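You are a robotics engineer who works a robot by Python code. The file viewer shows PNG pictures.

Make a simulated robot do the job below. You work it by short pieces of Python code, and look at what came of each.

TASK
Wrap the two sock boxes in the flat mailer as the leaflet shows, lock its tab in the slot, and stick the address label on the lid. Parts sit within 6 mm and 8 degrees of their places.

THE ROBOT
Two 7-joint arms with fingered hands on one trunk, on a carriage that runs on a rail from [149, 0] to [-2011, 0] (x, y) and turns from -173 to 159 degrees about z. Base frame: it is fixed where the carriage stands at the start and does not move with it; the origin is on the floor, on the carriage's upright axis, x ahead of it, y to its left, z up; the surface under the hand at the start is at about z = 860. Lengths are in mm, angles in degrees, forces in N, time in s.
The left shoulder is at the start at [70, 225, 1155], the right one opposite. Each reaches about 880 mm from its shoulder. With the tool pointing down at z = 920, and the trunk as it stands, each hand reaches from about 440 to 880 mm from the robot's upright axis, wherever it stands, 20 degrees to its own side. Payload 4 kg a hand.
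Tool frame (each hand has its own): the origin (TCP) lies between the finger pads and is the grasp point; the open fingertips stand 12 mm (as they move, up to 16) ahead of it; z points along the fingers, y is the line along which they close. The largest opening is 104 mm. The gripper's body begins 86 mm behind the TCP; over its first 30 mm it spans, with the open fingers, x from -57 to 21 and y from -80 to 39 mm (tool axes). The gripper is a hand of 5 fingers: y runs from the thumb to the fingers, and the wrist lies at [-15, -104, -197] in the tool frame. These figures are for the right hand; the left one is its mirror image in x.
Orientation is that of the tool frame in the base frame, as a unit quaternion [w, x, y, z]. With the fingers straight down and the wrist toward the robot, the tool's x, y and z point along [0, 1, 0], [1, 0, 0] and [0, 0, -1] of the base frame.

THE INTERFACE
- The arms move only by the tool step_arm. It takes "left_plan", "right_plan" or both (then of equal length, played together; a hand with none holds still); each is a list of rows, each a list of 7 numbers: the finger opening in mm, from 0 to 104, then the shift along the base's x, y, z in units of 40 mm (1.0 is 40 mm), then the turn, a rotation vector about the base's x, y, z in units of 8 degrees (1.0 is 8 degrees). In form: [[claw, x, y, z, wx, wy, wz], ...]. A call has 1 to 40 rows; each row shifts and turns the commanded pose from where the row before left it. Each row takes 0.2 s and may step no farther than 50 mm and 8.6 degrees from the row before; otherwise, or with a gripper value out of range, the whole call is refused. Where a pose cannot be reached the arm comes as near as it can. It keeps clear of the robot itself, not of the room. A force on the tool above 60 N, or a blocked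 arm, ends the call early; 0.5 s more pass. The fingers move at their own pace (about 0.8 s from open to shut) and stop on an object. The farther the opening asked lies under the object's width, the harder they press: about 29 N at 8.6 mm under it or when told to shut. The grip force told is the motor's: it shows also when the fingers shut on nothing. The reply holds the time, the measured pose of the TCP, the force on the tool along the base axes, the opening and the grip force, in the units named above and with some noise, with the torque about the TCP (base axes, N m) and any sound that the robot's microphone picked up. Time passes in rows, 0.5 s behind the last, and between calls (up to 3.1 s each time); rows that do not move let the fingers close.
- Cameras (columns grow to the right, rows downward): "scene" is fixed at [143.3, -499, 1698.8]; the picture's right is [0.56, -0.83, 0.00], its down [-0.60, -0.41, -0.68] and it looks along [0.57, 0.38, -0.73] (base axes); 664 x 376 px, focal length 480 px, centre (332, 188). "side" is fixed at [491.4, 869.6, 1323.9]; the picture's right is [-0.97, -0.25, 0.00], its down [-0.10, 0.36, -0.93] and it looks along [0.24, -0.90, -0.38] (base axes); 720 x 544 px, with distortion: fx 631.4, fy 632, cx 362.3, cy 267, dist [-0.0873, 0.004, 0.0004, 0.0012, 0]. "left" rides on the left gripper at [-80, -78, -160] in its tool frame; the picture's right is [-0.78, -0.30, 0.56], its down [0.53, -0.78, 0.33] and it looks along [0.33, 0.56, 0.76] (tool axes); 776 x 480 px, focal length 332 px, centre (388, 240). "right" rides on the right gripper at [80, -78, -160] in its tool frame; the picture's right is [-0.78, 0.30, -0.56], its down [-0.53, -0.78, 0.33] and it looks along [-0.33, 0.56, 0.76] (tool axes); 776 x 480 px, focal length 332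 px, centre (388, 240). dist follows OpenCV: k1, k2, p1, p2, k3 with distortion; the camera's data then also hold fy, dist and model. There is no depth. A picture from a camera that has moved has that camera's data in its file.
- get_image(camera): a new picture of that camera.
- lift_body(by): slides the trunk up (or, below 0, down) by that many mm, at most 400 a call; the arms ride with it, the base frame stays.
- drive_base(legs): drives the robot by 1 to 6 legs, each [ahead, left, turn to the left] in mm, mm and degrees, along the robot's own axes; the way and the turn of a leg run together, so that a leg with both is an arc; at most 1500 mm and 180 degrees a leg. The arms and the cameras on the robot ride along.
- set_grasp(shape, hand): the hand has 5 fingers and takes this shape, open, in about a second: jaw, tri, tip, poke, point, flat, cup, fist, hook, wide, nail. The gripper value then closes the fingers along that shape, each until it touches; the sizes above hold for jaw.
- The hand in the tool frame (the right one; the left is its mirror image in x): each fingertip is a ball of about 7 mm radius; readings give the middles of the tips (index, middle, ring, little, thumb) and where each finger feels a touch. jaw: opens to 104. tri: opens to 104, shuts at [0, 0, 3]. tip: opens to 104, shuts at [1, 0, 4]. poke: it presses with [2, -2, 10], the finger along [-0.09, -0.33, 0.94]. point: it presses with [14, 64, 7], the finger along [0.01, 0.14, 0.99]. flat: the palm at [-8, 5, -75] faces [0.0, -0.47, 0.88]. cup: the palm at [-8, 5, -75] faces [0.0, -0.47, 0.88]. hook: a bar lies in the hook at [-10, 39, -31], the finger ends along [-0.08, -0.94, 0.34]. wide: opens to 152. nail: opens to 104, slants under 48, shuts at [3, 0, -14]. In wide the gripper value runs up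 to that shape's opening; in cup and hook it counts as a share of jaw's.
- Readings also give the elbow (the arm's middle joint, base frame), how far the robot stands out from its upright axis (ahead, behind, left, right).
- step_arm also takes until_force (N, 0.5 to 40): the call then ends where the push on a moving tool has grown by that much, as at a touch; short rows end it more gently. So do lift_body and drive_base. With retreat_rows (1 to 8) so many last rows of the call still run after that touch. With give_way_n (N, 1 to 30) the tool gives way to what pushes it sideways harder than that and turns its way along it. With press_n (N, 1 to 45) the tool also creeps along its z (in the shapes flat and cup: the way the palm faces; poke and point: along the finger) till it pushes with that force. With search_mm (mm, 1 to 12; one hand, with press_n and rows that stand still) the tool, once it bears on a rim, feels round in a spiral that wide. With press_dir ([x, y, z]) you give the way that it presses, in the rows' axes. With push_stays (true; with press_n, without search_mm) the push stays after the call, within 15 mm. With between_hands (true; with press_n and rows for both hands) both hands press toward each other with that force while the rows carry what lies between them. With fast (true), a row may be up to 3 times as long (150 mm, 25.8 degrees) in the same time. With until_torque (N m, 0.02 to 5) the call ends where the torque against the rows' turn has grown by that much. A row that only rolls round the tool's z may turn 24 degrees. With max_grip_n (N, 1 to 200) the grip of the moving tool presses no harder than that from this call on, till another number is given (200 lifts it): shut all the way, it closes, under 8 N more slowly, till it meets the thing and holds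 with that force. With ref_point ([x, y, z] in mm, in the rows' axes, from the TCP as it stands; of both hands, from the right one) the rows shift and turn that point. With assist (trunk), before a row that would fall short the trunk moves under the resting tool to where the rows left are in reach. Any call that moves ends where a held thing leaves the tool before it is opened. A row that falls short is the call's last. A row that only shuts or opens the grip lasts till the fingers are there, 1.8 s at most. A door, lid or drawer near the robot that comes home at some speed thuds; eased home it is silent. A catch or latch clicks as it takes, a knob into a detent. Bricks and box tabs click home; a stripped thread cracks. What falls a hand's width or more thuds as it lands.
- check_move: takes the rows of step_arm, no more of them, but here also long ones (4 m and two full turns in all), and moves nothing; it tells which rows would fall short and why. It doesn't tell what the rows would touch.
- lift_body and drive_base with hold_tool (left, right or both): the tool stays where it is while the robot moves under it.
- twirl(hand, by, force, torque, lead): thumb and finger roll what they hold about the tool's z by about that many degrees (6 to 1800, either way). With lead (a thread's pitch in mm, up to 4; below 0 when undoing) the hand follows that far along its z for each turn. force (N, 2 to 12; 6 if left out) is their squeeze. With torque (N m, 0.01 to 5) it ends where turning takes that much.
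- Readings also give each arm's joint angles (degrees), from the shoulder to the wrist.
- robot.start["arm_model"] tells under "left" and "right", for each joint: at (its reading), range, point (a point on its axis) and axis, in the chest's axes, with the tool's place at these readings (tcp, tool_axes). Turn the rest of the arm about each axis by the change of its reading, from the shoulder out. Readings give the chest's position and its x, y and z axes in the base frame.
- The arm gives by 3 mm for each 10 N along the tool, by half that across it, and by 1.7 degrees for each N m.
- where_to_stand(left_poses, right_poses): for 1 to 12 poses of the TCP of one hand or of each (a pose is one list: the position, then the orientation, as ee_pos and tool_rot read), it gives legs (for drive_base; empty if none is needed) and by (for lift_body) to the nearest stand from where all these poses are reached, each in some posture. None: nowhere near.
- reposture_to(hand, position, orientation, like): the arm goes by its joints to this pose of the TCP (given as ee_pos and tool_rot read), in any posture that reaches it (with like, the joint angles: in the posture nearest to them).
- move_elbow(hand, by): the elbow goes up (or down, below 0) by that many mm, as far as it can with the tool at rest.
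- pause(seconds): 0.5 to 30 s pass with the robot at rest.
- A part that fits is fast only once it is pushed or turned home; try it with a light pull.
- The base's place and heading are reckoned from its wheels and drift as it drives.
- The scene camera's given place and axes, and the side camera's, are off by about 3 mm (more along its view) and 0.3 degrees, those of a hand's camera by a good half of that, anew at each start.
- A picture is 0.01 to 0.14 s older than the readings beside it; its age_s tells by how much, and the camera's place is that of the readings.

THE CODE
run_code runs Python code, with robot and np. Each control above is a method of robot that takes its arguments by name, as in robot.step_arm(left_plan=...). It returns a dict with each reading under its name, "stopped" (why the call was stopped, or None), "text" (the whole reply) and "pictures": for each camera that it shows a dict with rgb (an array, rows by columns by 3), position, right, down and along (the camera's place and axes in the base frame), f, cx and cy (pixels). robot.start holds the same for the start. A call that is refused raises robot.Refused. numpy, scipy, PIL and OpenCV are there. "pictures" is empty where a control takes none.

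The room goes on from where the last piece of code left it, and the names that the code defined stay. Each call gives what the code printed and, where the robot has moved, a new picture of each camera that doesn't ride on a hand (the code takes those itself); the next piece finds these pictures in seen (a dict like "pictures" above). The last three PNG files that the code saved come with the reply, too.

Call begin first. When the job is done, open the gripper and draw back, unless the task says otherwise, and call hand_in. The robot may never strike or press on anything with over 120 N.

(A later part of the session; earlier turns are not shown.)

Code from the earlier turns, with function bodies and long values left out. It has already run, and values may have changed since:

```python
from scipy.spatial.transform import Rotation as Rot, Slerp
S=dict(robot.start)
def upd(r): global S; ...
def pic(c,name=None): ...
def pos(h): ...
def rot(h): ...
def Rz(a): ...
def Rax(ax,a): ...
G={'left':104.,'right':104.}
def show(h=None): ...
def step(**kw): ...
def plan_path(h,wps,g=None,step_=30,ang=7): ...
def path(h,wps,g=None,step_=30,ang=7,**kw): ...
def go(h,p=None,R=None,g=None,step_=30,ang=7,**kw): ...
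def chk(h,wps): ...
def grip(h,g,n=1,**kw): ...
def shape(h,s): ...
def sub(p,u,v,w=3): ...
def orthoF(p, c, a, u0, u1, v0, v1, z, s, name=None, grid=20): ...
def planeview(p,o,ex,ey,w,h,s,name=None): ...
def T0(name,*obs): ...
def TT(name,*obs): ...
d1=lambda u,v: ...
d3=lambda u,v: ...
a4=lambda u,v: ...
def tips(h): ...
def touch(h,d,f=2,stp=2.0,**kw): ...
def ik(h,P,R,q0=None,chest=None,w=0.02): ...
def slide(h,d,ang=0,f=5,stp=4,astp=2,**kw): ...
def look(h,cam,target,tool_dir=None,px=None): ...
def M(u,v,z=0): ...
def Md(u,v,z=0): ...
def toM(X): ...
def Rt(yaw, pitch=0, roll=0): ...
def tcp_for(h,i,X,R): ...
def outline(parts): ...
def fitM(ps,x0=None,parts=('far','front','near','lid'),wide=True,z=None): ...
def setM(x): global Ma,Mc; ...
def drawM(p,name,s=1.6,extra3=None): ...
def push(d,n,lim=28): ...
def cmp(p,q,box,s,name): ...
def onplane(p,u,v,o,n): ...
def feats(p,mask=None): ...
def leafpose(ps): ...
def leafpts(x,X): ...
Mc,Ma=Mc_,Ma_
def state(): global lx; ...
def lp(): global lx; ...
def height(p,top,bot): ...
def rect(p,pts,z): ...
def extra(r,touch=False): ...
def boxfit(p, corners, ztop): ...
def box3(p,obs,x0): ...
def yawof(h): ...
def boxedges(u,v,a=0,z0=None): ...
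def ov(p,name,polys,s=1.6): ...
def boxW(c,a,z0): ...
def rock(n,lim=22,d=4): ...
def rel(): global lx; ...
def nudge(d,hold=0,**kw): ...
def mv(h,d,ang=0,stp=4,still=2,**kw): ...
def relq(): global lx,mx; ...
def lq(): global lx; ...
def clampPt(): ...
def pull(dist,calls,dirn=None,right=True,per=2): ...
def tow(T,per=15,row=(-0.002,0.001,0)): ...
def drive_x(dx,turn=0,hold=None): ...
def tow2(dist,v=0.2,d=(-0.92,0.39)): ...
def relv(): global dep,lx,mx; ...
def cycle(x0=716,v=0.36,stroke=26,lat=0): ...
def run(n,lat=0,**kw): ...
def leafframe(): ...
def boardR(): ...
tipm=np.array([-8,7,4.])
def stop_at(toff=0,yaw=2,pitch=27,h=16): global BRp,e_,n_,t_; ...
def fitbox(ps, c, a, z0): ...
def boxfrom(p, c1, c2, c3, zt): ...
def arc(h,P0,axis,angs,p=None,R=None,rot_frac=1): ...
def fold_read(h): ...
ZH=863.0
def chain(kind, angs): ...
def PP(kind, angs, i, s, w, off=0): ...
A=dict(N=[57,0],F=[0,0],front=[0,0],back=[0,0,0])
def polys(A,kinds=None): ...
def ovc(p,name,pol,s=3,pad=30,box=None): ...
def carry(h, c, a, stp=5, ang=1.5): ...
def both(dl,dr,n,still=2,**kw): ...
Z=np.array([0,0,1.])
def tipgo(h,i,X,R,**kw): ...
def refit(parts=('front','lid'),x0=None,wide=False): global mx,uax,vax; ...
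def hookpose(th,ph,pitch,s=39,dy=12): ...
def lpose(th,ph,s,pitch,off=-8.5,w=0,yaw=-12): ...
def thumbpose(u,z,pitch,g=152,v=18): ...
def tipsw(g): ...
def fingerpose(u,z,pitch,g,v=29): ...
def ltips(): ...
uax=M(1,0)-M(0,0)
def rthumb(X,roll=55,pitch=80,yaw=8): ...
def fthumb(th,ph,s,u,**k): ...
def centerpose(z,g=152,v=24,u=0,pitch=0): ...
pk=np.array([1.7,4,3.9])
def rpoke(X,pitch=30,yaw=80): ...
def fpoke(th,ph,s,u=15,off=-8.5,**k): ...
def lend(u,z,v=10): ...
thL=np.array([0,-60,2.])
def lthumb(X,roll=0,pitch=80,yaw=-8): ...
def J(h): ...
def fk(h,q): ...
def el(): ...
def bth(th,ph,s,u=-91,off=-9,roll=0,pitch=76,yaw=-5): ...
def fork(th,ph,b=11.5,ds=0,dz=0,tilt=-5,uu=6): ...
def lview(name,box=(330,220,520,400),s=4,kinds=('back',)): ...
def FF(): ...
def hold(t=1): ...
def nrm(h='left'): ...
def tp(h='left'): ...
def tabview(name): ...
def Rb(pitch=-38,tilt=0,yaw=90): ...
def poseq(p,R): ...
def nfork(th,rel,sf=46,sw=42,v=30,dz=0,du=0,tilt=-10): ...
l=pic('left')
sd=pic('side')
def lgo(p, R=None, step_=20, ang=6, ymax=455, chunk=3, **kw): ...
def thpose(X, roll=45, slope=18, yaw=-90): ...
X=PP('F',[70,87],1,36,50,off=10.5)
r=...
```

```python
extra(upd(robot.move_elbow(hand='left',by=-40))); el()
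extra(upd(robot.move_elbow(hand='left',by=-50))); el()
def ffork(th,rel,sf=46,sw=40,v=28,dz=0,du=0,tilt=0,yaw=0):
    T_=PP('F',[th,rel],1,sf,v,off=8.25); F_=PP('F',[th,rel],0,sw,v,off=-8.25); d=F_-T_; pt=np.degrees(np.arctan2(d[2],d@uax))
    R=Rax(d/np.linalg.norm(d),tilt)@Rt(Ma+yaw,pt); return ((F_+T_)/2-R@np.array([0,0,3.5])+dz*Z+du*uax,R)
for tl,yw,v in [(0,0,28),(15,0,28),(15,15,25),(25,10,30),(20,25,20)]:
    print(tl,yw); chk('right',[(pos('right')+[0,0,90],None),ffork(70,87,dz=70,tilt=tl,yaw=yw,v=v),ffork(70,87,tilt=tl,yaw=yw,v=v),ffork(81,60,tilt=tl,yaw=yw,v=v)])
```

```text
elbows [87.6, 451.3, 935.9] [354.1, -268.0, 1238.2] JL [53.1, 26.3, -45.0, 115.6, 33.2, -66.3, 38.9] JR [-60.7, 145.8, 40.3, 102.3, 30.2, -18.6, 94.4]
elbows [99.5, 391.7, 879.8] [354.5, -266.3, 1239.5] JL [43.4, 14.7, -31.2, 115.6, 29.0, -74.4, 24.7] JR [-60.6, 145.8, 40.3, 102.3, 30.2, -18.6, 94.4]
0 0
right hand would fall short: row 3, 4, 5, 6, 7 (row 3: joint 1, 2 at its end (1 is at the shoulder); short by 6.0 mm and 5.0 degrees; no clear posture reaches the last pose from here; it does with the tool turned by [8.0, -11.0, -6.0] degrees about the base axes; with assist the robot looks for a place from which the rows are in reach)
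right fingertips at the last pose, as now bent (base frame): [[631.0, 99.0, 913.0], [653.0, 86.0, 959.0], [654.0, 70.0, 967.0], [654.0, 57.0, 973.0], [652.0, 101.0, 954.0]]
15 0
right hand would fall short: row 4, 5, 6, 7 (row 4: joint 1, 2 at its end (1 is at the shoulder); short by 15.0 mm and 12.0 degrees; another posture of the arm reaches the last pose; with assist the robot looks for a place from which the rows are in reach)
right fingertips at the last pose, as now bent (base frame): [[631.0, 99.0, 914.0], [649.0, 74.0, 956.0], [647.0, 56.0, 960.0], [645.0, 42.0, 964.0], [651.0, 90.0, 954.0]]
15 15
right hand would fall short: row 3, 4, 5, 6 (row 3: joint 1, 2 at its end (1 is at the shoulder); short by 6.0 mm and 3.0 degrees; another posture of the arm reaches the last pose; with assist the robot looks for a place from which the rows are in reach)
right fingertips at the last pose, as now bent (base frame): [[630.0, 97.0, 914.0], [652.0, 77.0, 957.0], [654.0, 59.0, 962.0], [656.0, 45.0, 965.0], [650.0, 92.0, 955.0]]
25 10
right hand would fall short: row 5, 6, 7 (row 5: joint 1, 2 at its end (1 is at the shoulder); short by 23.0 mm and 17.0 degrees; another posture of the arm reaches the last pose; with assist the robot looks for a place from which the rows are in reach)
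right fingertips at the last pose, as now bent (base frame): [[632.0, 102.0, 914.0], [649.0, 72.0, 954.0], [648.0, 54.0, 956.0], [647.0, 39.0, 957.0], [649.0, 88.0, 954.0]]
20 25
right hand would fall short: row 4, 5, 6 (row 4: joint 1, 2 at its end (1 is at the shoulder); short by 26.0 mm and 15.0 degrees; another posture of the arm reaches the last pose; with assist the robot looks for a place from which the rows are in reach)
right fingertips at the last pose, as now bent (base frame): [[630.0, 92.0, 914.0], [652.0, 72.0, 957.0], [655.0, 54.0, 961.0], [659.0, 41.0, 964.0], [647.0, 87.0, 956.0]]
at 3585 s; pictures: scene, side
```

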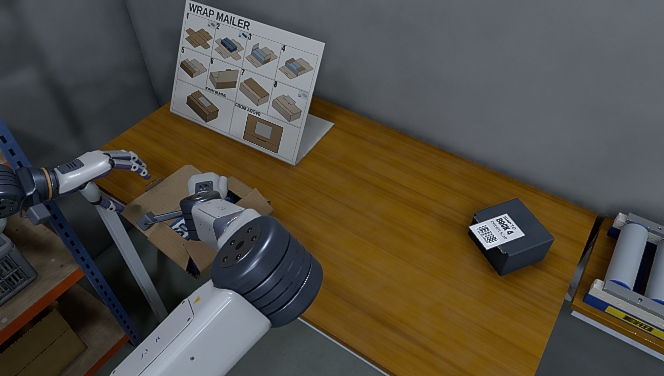

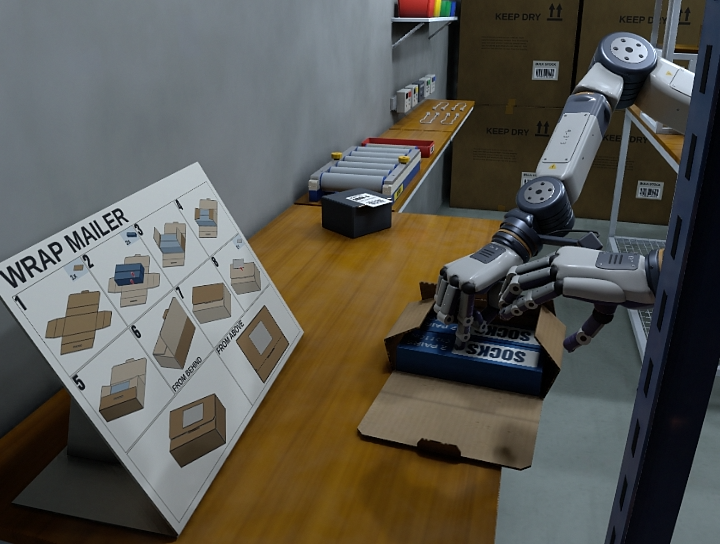

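```python
from scipy.optimize import least_squares
def fkc(h,q):
    am=robot.start['arm_model'][h]; R=np.eye(3); t=np.zeros(3); el_=None
    for i in range(7):
        a=np.array(am['axis'][i]); p=np.array(am['point'][i])
        if i==3: el_=R@p+t
        Ri=Rot.from_rotvec(a/np.linalg.norm(a)*np.radians(q[i]-am['at'][i])).as_matrix(); t=t+R@(p-Ri@p); R=R@Ri
    return R@np.array(am['tcp'])+t, R@np.array(am['tool_axes']).T, el_
def ik(h,p,R,stand,q0,marg=3):
    bx,hd,cz=stand; C=Rz(hd); c=np.array([bx,0,cz]); pc=C.T@(p-c); Rc=C.T@R
    rg=np.array(robot.start['arm_model'][h]['range']); lo,hi=rg[:,0]+marg,rg[:,1]-marg; q0=np.clip(q0,lo+.1,hi-.1)
    def f(q):
        P,Q,_=fkc(h,q); return np.r_[P-pc,200*Rot.from_matrix(Q@Rc.T).as_rotvec(),.004*(q-q0)]
    s=least_squares(f,q0,bounds=(lo,hi),max_nfev=60); e=np.linalg.norm(s.fun[:6]); return round(e,1),np.round(s.x),np.round(C@fkc(h,s.x)[2]+c)
print(S['chest position'],S['robot x, y, heading'])
Rh=Rt(Ma-20,25); hp=(M(0,92,ZH+8)-Rh@tipm,Rh)
for st in [(-96,20,1105),(-20,20,1105),(50,20,1105),(50,20,1050),(0,30,1105),(0,30,1050),(50,30,1080),(-40,35,1080)]:
    print(st,[ik('right',*ffork(*a,tilt=10),st,np.array(J('right')))[:2] for a in [(70,87),(81,60)]],ik('left',*hp,st,np.array(J('left'))))
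```

```text
[-94.8, -0.0, 1110.1] [-94.2, 0.8, 20.2]
(-96, 20, 1105) [(np.float64(75.6), array([-63., 144.,  50.,  83., 102., -45.,  76.])), (np.float64(86.0), array([-63., 144.,  50.,  79., 115., -49.,  68.]))] (np.float64(0.0), array([ 45.,  11., -38.,  87.,  42., -54.,  -5.]), array([109., 372., 880.]))
(-20, 20, 1105) [(np.float64(44.7), array([-63., 144.,  54.,  91.,  98., -52.,  83.])), (np.float64(52.9), array([-63., 144.,  54.,  86., 112., -55.,  75.]))] (np.float64(0.0), array([ 38.,  19., -39., 106.,  39., -58.,   3.]), array([133., 402., 857.]))
(50, 20, 1105) [(np.float64(24.4), array([-63., 144.,  57., 100.,  94., -57.,  93.])), (np.float64(29.1), array([-63., 144.,  57.,  95., 109., -59.,  83.]))] (np.float64(0.0), array([ 31.,  26., -38., 120.,  37., -61.,   9.]), array([153., 423., 845.]))
(50, 20, 1050) [(np.float64(15.7), array([-63., 144.,  66.,  97.,  97., -68.,  90.])), (np.float64(21.6), array([-63., 144.,  65.,  91., 110., -69.,  82.]))] (np.float64(0.0), array([ 37.,  24., -35., 123.,  40., -70.,  11.]), array([185., 423., 806.]))
(0, 30, 1105) [(np.float64(0.0), array([-57., 140.,  45.,  93., 102., -58.,  86.])), (np.float64(0.0), array([-61., 140.,  49.,  84., 115., -64.,  74.]))] (np.float64(0.0), array([ 41.,  10., -45., 101.,  41., -58.,  -0.]), array([125., 386., 859.]))
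(0, 30, 1050) [(np.float64(0.0), array([-53., 140.,  48.,  91., 106., -64.,  82.])), (np.float64(0.0), array([-57., 139.,  53.,  83., 117., -71.,  74.]))] (np.float64(0.0), array([ 46.,   8., -42., 103.,  42., -65.,   2.]), array([148., 388., 825.]))
(50, 30, 1080) [(np.float64(0.0), array([-53., 137.,  49., 103.,  99., -62.,  94.])), (np.float64(0.0), array([-55., 137.,  50.,  96., 113., -66.,  83.]))] (np.float64(0.0), array([ 39.,  15., -44., 113.,  40., -64.,   5.]), array([152., 403., 830.]))
(-40, 35, 1080) [(np.float64(0.0), array([-53., 135.,  41.,  88., 106., -60.,  78.])), (np.float64(0.0), array([-55., 137.,  40.,  78., 122., -66.,  67.]))] (np.float64(0.0), array([ 48.,  -0., -46.,  87.,  44., -58.,  -6.]), array([113., 361., 864.]))
at 3585 s; pictures: none, as the robot has not moved
```

```python
go('right',pos('right')+[0,0,25],step_=8)
go('right',M(45,10,ZH+170),Rt(Ma+45,10),step_=20); el()
drive_x(0,14,hold='both'); el()
drive_x(60,0,hold='both'); el(); print(S['chest position'],pos('left'),pos('right'))
shape('right','jaw'); grip('right',62,2); grip('left',0,2)
sd=refit(parts=('lid',)); print(S['left_fingertips'],S['right_fingertips'])
chk('right',[ffork(70,87,dz=70,tilt=8),ffork(70,87,tilt=8),ffork(81,60,tilt=8)])
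```

```text
elbows [99.5, 391.7, 879.8] [327.9, -286.9, 1282.9] JL [43.5, 14.8, -31.3, 115.6, 29.0, -74.4, 24.9] JR [-50.3, 144.3, 49.5, 94.4, 90.1, -35.4, 43.6]
None [-96.8, -0.6, 34.1] [61.0, 371.5, 899.2] [354.6, -298.1, 1259.0]
elbows [61.0, 371.5, 899.2] [354.6, -298.1, 1259.0] JL [49.3, 1.2, -40.8, 102.8, 30.7, -68.5, 20.3] JR [-37.4, 123.2, 39.2, 106.7, 80.3, -42.6, 48.5]
None [-33.9, 1.9, 34.3] [89.8, 381.0, 875.5] [404.4, -316.3, 1260.5]
elbows [89.8, 381.0, 875.5] [404.4, -316.3, 1260.5] JL [44.7, 6.0, -40.0, 116.0, 30.4, -74.4, 23.7] JR [-32.3, 121.2, 38.4, 118.6, 74.2, -47.6, 59.3]
[-33.6, 0.4, 1109.9] [457.8 198.9 993.8] [ 579.3   86.1 1032.2]
mailer [533.8  80.6  -6.2]
[[-5.9, 3.9, 3.8], [12.0, 1.3, 3.3], [26.4, 3.6, 0.3], [42.9, 5.5, -12.1], [2.1, 1.1, 0.9]] [[5.8, 37.3, 3.7], [-10.7, 38.6, 3.8], [-26.9, 38.8, 0.3], [-42.6, 40.3, -12.4], [0.3, -38.8, 3.1]]
every row is in reach
right fingertips at the last pose, as now bent (base frame): [[659.0, 102.0, 896.0], [656.0, 85.0, 894.0], [656.0, 69.0, 895.0], [661.0, 51.0, 902.0], [596.0, 103.0, 939.0]]
at 3598 s; pictures: scene, side
```

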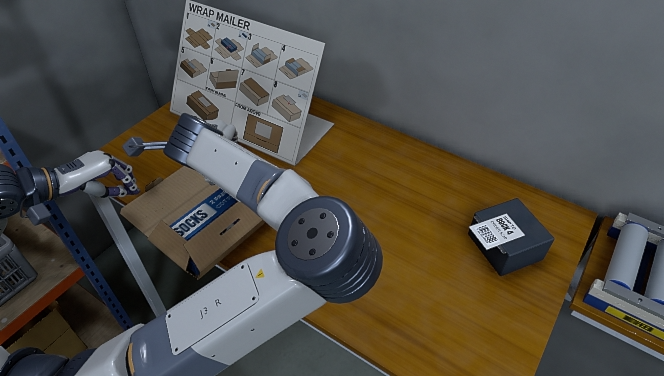

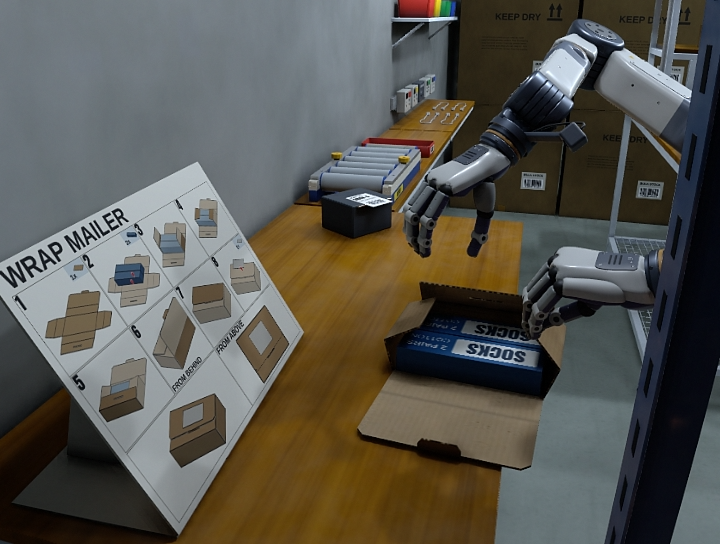

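```python
Rh=Rt(Ma-14,24)
lgo(M(0,96,ZH+60)-Rh@tipm,Rh); lgo(M(0,96,ZH+18)-Rh@tipm,Rh,step_=12)
touch('left',[0,0,-16],f=4,stp=1.5)
for i in range(4):
    mv('left',[0,0,-2],stp=1,still=3)
    if S['left_mean force'][2]>14: break
tp(); el()
A.update(N=[70,70],F=[70,87],front=[69,68])
go('right',*ffork(70,87,dz=50,tilt=8),step_=20); el()
rr=pic('right'); ov(rr,'a',polys(A,['F','front']),s=1.5)
sd=pic('side'); ovc(sd,'b',polys(A,['F']),s=4,box=(340,230,620,490))
```

```text
elbows [123.7, 407.8, 932.6] [404.4, -316.3, 1260.5] JL [56.8, 6.6, -56.0, 92.2, 41.0, -56.2, 13.5] JR [-32.3, 121.2, 38.4, 118.6, 74.3, -47.7, 59.2]
elbows [113.5, 400.5, 909.3] [404.4, -316.3, 1260.5] JL [52.7, 7.2, -57.5, 90.8, 38.6, -51.7, 12.2] JR [-32.3, 121.2, 38.4, 118.6, 74.3, -47.6, 59.2]
   > stopped in row 9 (left hand): the force on the tool changed by as much as was asked; the commanded pose now lies on the row's line, as far along as the tool got
touch: stopped in row 9 (left hand): the force on the tool changed by as much as was asked; the commanded pose now lies on the row's line, as far along as the tool got [538.9 186.7 873.5] F [0.1, 0.4, 1.6]
[538.9 186.6 873.4] [0.33, 0.45, 3.1] [0.03, -0.01, -0.04]
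[538.8 186.6 873.2] [0.44, 0.69, 6.13] [0.03, -0.06, 0.0]
[539.  186.4 873.1] [-0.69, 2.16, 8.82] [0.07, -0.06, 0.01]
[537.9 186.1 872.7] [0.45, 1.59, 11.05] [0.1, -0.02, 0.0]
[[-3.8, 98.4, 870.9], [-2.0, 116.4, 870.3], [2.3, 130.1, 874.0], [2.9, 146.9, 886.2], [-5.6, 106.4, 873.7]] 0.0 24.6
elbows [106.0, 401.4, 905.6] [404.4, -316.3, 1260.5] JL [51.4, 7.5, -57.8, 90.8, 37.6, -50.1, 11.9] JR [-32.3, 121.2, 38.4, 118.6, 74.3, -47.6, 59.2]
elbows [106.0, 401.4, 905.6] [449.3, -204.6, 1261.8] JL [51.4, 7.5, -57.8, 90.8, 37.5, -50.1, 11.9] JR [-51.5, 138.0, 41.1, 85.9, 108.9, -62.5, 75.7]
at 3611 s; pictures: scene, side, a.png, b.png
```

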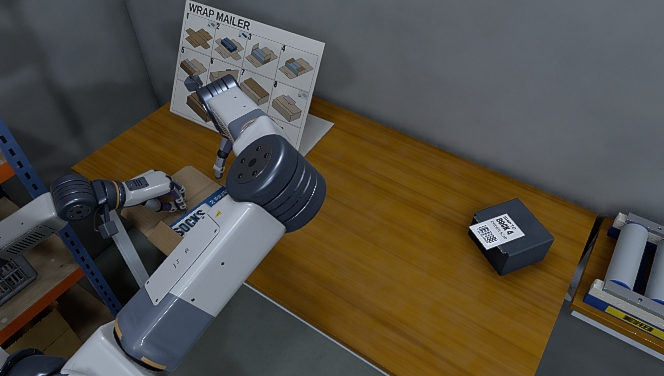

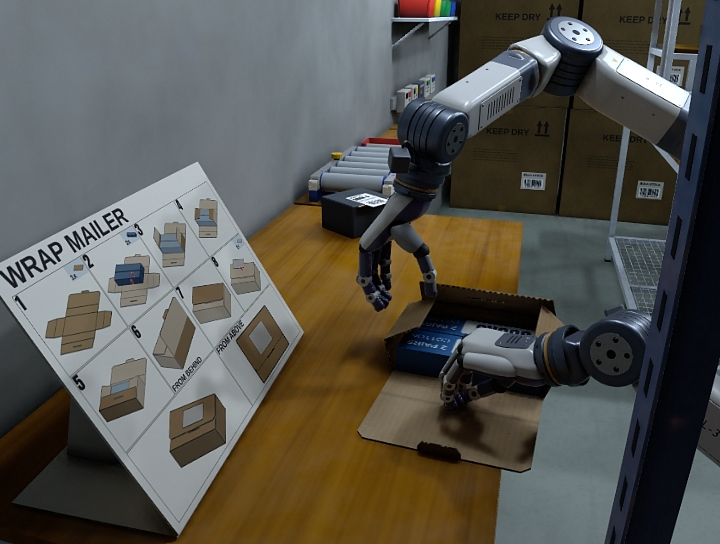

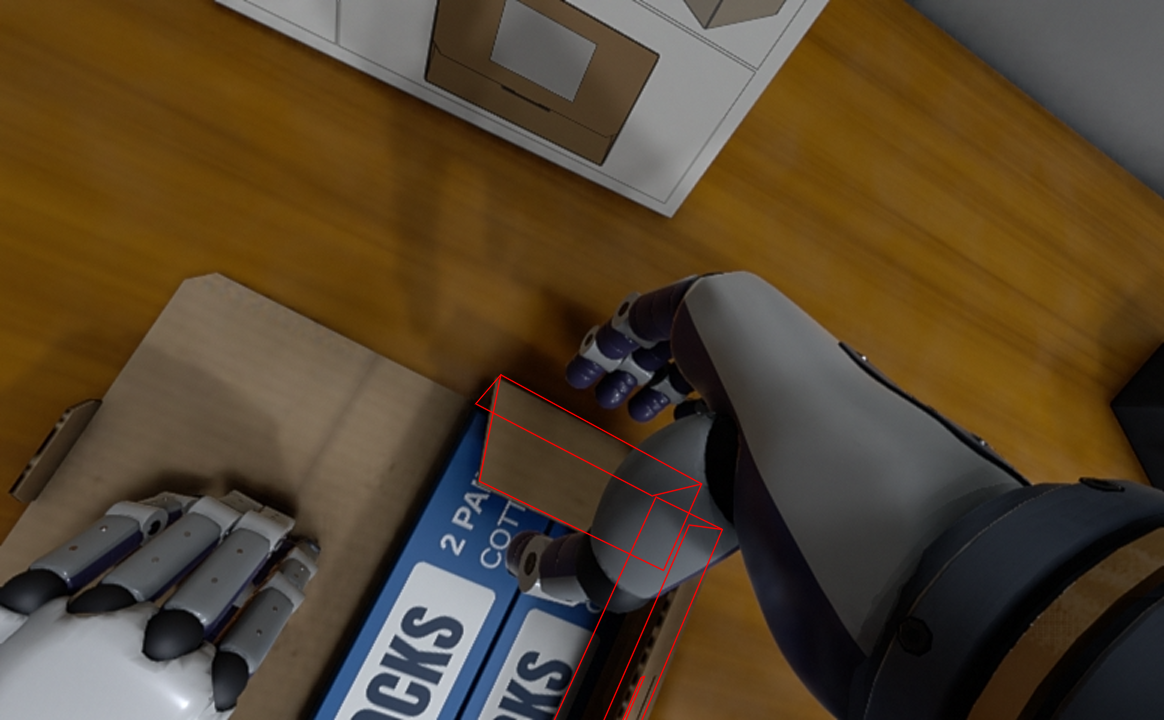

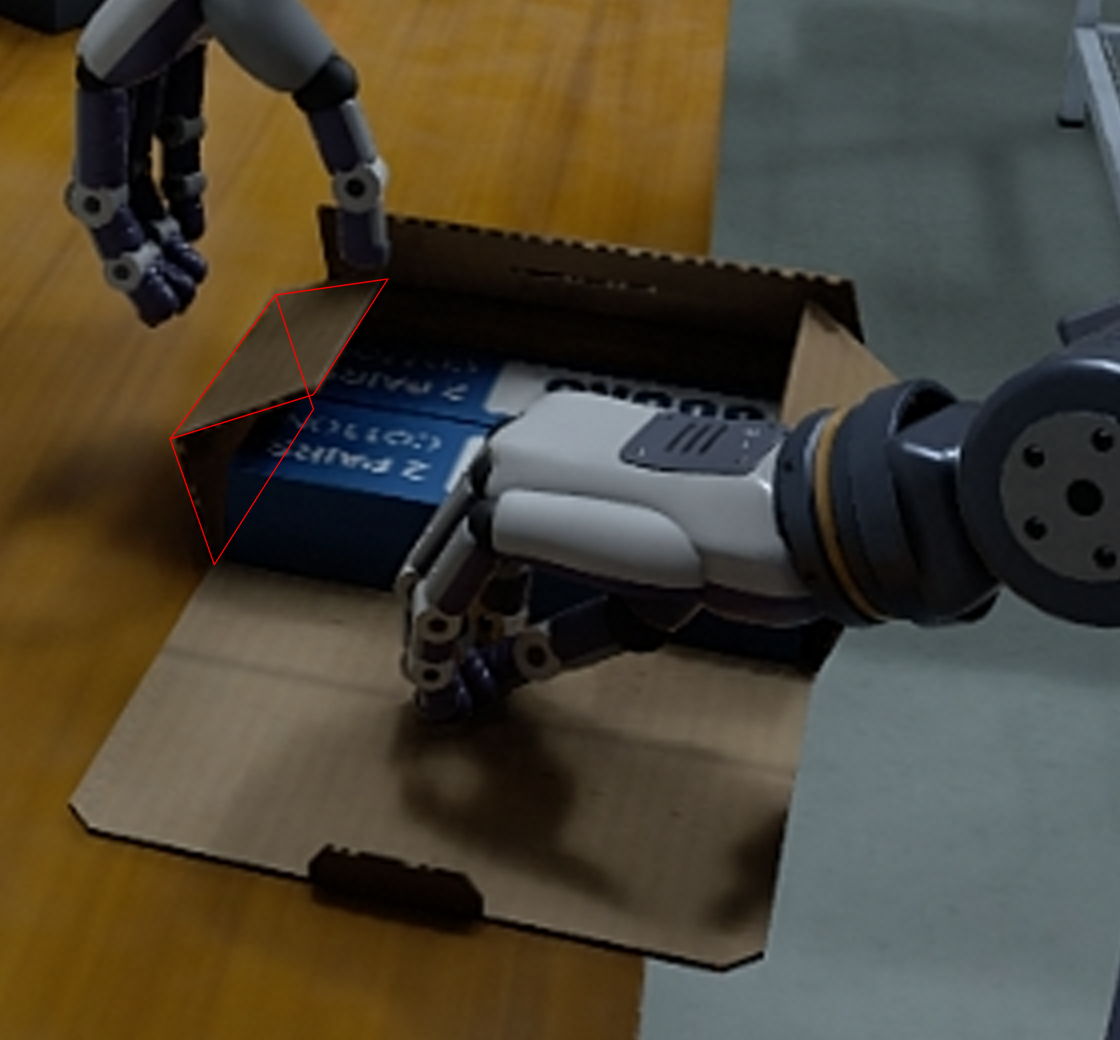

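```python
mv('left',[0,0,-2],stp=1,still=3)
go('right',*ffork(70,87,tilt=8,dz=-1),step_=8); hold(.5)
grip('right',54,2); grip('right',47,2); grip('right',42,2); grip('right',38,3); FF(); tp('right'); print([t is not None for t in S['right_touch']])
sd=pic('side'); ovc(sd,'a',polys(A,['F']),s=6,box=(350,260,470,390))
for a in [(74,78),(78,69),(81,62)]:
    go('right',*ffork(*a,tilt=8,dz=-1),step_=2,ang=2); hold(.5); tp('right')
A['F']=[81,62]
sd=pic('side'); ovc(sd,'b',polys(A,['F']),s=6,box=(350,260,470,390))
```

```text
[538.  186.  872.5] [-0.43, 2.59, 13.73] [0.11, -0.07, 0.01]
  pos err [ 2.6 -0.1 -1.9]
FL [-0.14, 2.22, 13.72] FR [0.18, 0.04, 0.38] touch [False, True, False, False, False]
FL [-0.74, 2.89, 13.81] FR [1.43, -0.82, -0.03] touch [False, True, False, False, False]
[[124.6, 34.1, 896.2], [124.8, 17.5, 893.1], [125.9, 0.3, 894.9], [129.0, -16.4, 903.6], [77.7, 28.4, 916.9]] 39.8 7.2
[True, True, True, True, True]
FL [-1.39, 2.28, 14.07] FR [2.4, -0.43, -1.89] touch [False, True, False, False, False]
[[120.5, 31.5, 898.1], [120.5, 16.0, 894.9], [120.9, -0.1, 895.6], [124.6, -17.8, 906.0], [74.0, 26.7, 922.0]] 39.9 7.7
FL [-1.17, 2.37, 14.35] FR [2.92, -1.09, -1.84] touch [False, True, False, False, False]
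[[116.8, 33.6, 898.8], [115.8, 16.6, 895.7], [116.8, 0.4, 897.1], [119.2, -17.2, 907.5], [71.1, 27.1, 926.2]] 41.5 12.3
FL [-1.45, 2.2, 13.97] FR [2.9, -1.63, -1.11] touch [False, True, False, False, False]
[[112.1, 33.8, 906.3], [113.0, 16.4, 903.3], [113.1, 0.0, 902.9], [116.5, -17.5, 912.1], [74.9, 26.4, 929.2]] 37.6 5.9
at 3625 s; pictures: scene, side, a.png, b.png
```

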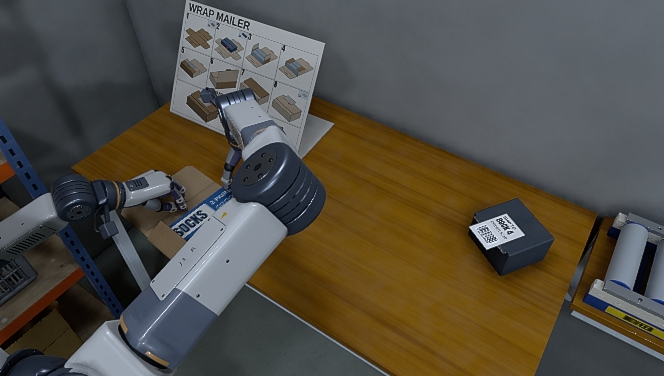

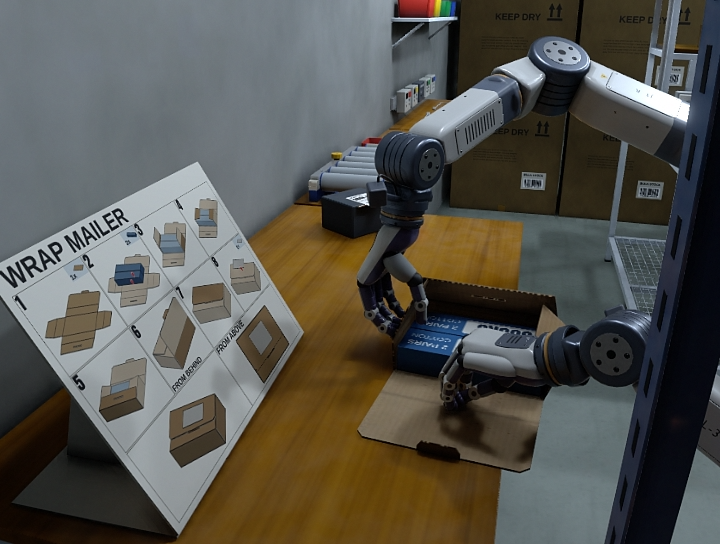

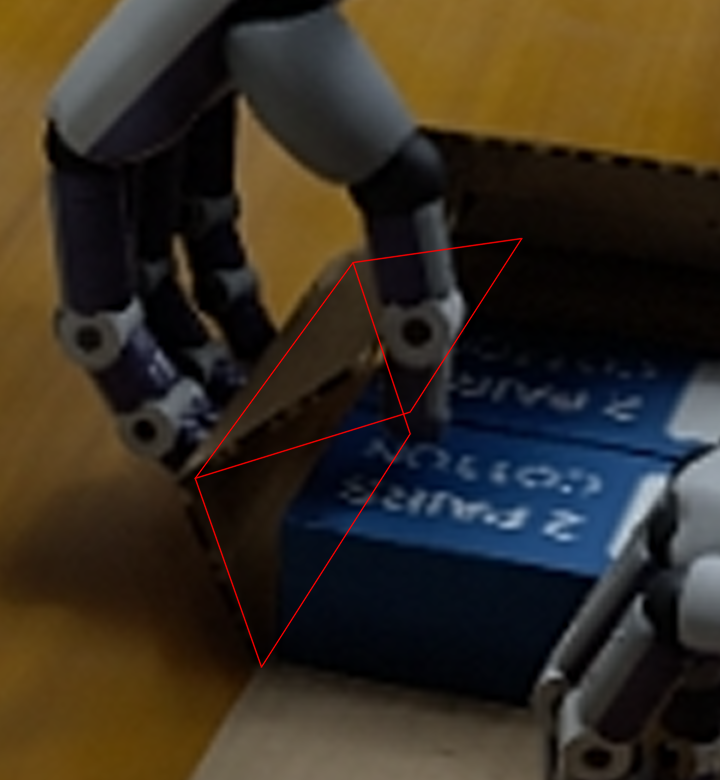

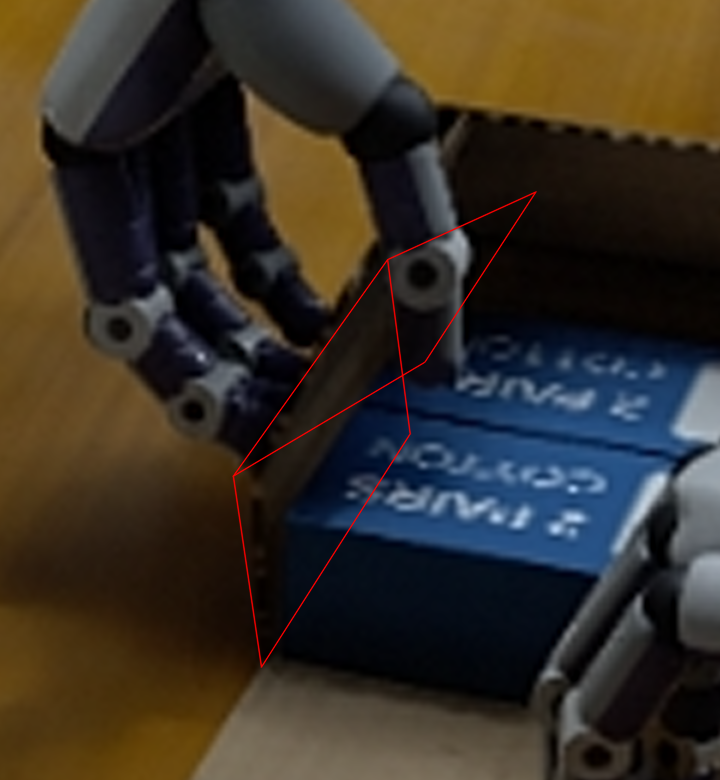

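```python
grip('right',70,2)
go('right',*ffork(78,68,tilt=8,dz=65,du=3),step_=12); hold(1)
A['F']=[71,66]
sd=pic('side'); ovc(sd,'b',polys(A,['F','front']),s=5,box=(350,250,580,400))
rr=pic('right'); ov(rr,'a',polys(A,['F','front']),s=1.5)
```

```text
FL [0.05, 1.67, 13.85] FR [0.39, -0.1, 0.06] touch [False, True, False, False, False]
at 3629 s; pictures: scene, side, b.png, a.png
```

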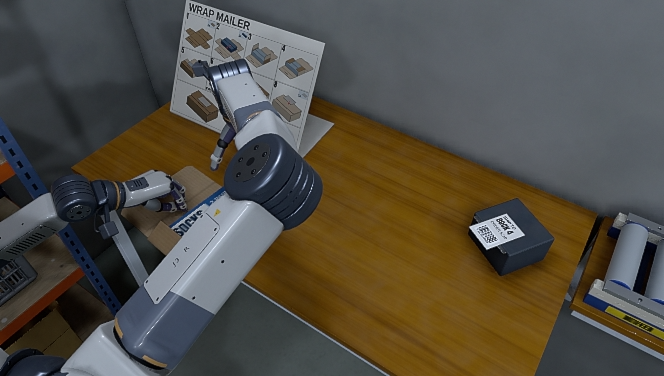

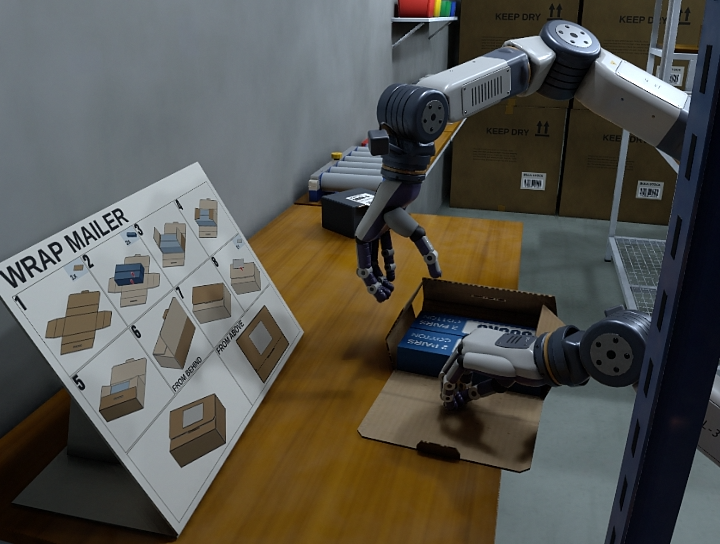

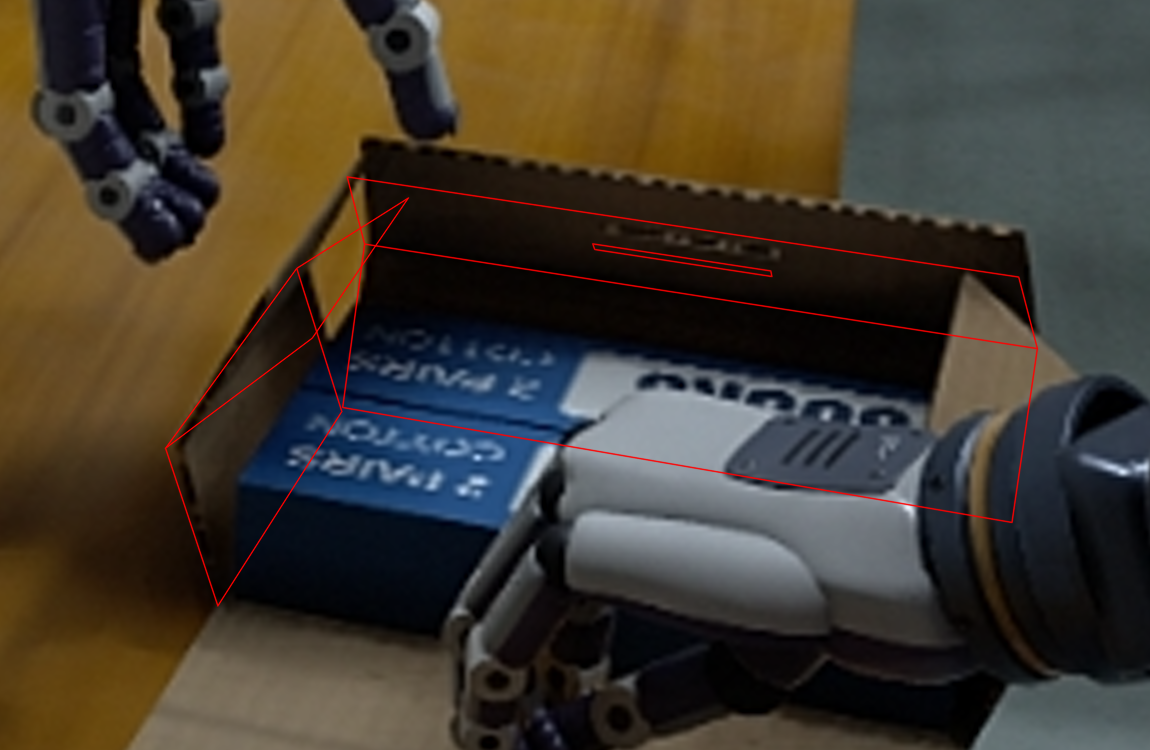

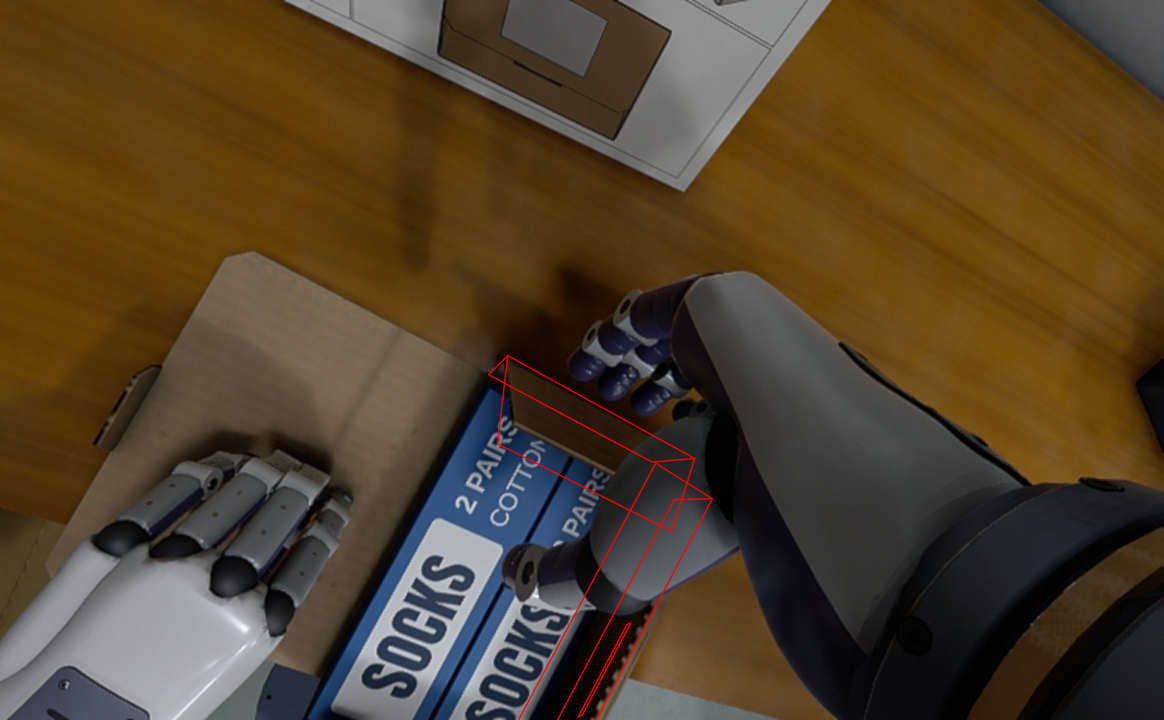

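```python
grip('right',30,2); T=np.array(S['right_fingertips']); print(T)
Rf=Rax(np.cos(np.radians(23))*uax-np.sin(np.radians(23))*Z,8)@Rt(Ma,-23)
def fth(th,rel,s=32,off=-9.0,v=26,du=0,dz=0): return (PP('F',[th,rel],1,s,v,off=off)-Rf@T[4]+du*uax+dz*Z,Rf)
W=[fth(73,45,off=-16,dz=38),fth(73,45,off=-16,dz=0)]
chk('right',W+[fth(90,90)])
path('right',W,step_=12); hold(.5)
path('right',[fth(*a) for a in [(73,47),(80,55),(86,68),(88,80),(89,88)]],step_=3); hold(1); tp('right')
A['F']=[89,88]
sd=pic('side'); ovc(sd,'b',polys(A,['F']),s=6,box=(350,260,470,390))
```

```text
[[  5.6  22.9   4.1]
 [-11.2  21.2   3.9]
 [-27.   22.8   1.2]
 [-43.1  25.1 -12.4]
 [ -0.3 -23.2   4.2]]
every row is in reach
right fingertips at the last pose, as now bent (base frame): [[648.0, 102.0, 905.0], [646.0, 85.0, 902.0], [646.0, 68.0, 904.0], [649.0, 50.0, 912.0], [607.0, 100.0, 922.0]]
FL [-0.02, 1.84, 13.63] FR [0.13, 0.01, 0.08] touch [False, True, False, False, False]
FL [0.07, 1.93, 13.29] FR [0.43, -0.55, 1.67] touch [False, True, False, False, False]
[[111.3, 32.4, 905.6], [109.0, 15.7, 904.3], [110.7, -0.3, 904.1], [115.4, -18.1, 914.3], [68.5, 26.4, 924.1]] 31.4 0.1
at 3639 s; pictures: scene, side, b.png
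```

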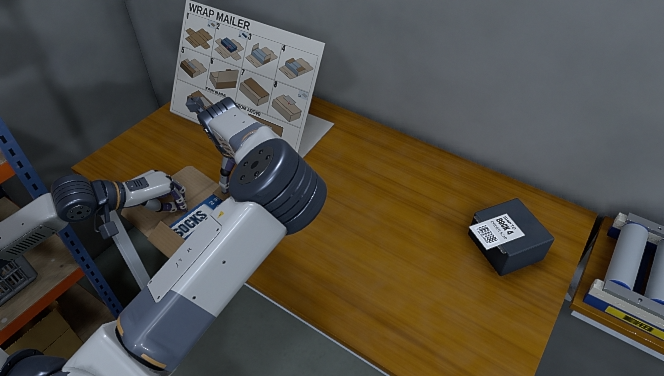

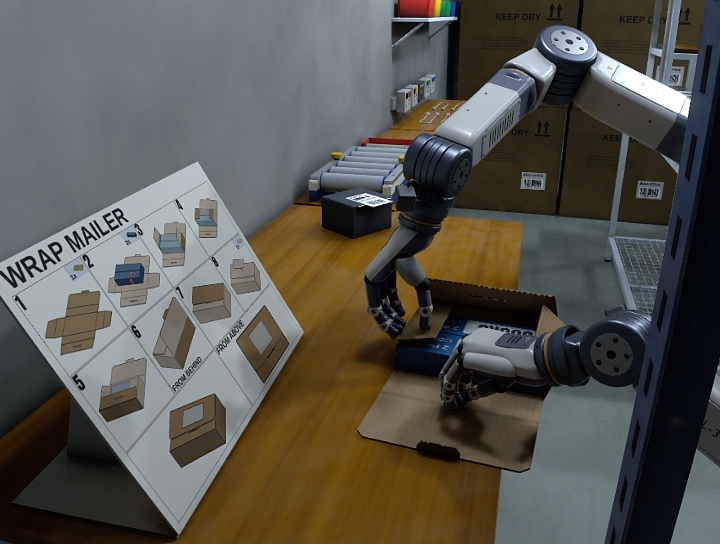

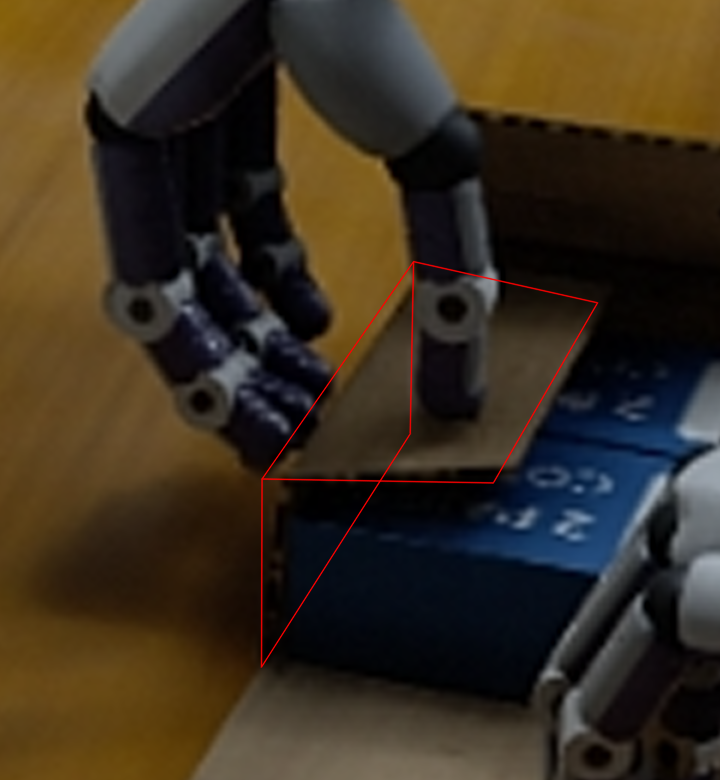

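```python
mv('right',[0,0,-3],stp=1); hold(30); hold(5)
path('right',[fth(*a) for a in [(84,80),(76,72),(70,66)]]+[fth(70,66,off=-16,dz=45)],step_=6); hold(1)
A['F']=[72,68]; A['front']=[68,58]
sd=pic('side'); ovc(sd,'b',polys(A,['F','front','N']),s=5,box=(350,250,580,400))
```

```text
[628.7  96.7 914.8] [-0.21, -0.42, 2.02] [0.0, 0.03, 0.0]
FL [0.38, 1.51, 13.39] FR [-0.21, 0.13, 1.33] touch [False, True, False, False, False]
FL [0.32, 1.44, 13.38] FR [-0.11, 0.08, 1.29] touch [False, True, False, False, False]
FL [0.06, 1.61, 13.75] FR [0.17, -0.01, -0.04] touch [False, True, False, False, False]
at 3680 s; pictures: scene, side, b.png
```

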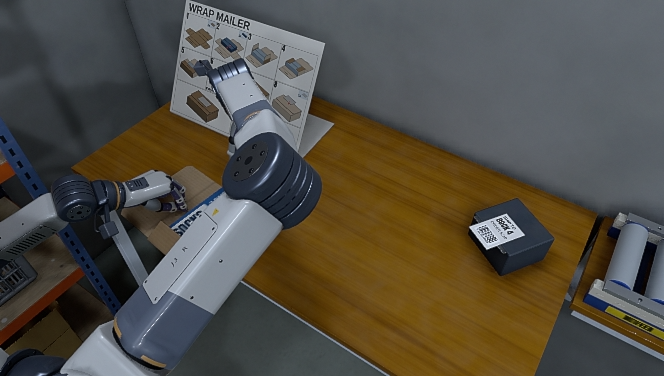

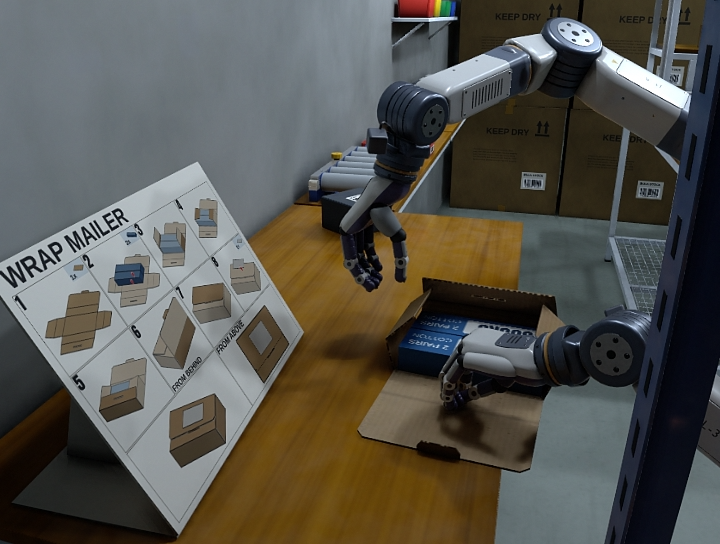

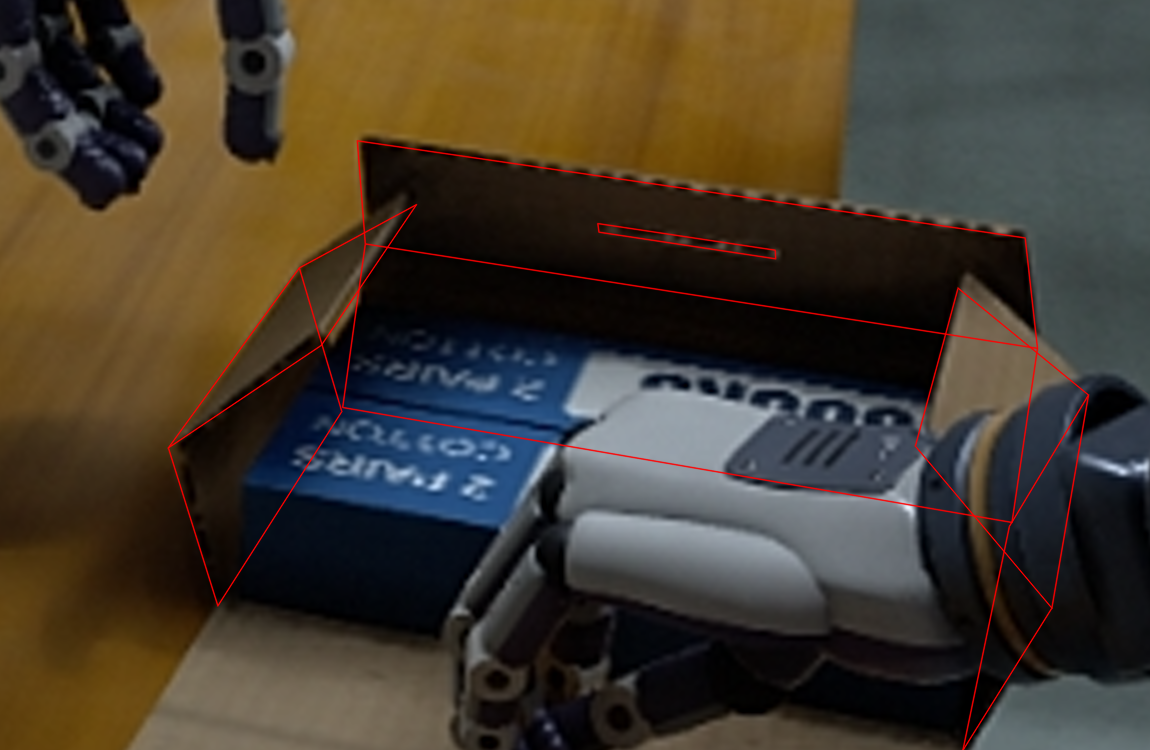

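```python
go('right',M(70,-40,ZH+165),Rt(Ma+45,5),step_=20)
shape('right','poke'); G['right']=0
W=[fpoke(68,58,26,u=52,off=-55,pitch=36,yaw=80),fpoke(68,58,26,u=52,off=-16,pitch=36,yaw=80)]
W[0]=(W[0][0]+[0,0,25],W[0][1])
Wf=[fpoke(th,ph,s,u=52,pitch=36,yaw=80) for th,ph,s in [(68,58,26),(70,70,24.5),(73,82,23),(78,90,21.5),(84,91,20),(90,89,19)]]
chk('right',W+Wf)
path('right',W,step_=18); el(); hold(.5); print(S['right_fingertips'][0],pk)
rr=pic('right'); ov(rr,'a',polys(A,['front']),s=1.5)
```

```text
pos err [-1.3  1.9 -2.8]
every row is in reach
right fingertips at the last pose, as now bent (base frame): [[584.0, 35.0, 925.0], [583.0, -5.0, 956.0], [596.0, -18.0, 962.0], [607.0, -25.0, 967.0], [551.0, 48.0, 972.0]]
elbows [109.5, 399.3, 907.1] [305.6, -417.9, 973.2] JL [51.4, 7.3, -57.8, 90.8, 37.4, -50.1, 11.9] JR [-17.9, 65.0, 24.4, 112.9, 113.3, -41.1, -44.5]
FL [0.46, 1.51, 13.4] FR [-0.16, -0.22, -0.24] touch [False, True, False, False, False]
[4.4, -9.3, -1.1] [1.7 4.  3.9]
at 3687 s; pictures: scene, side, a.png
```

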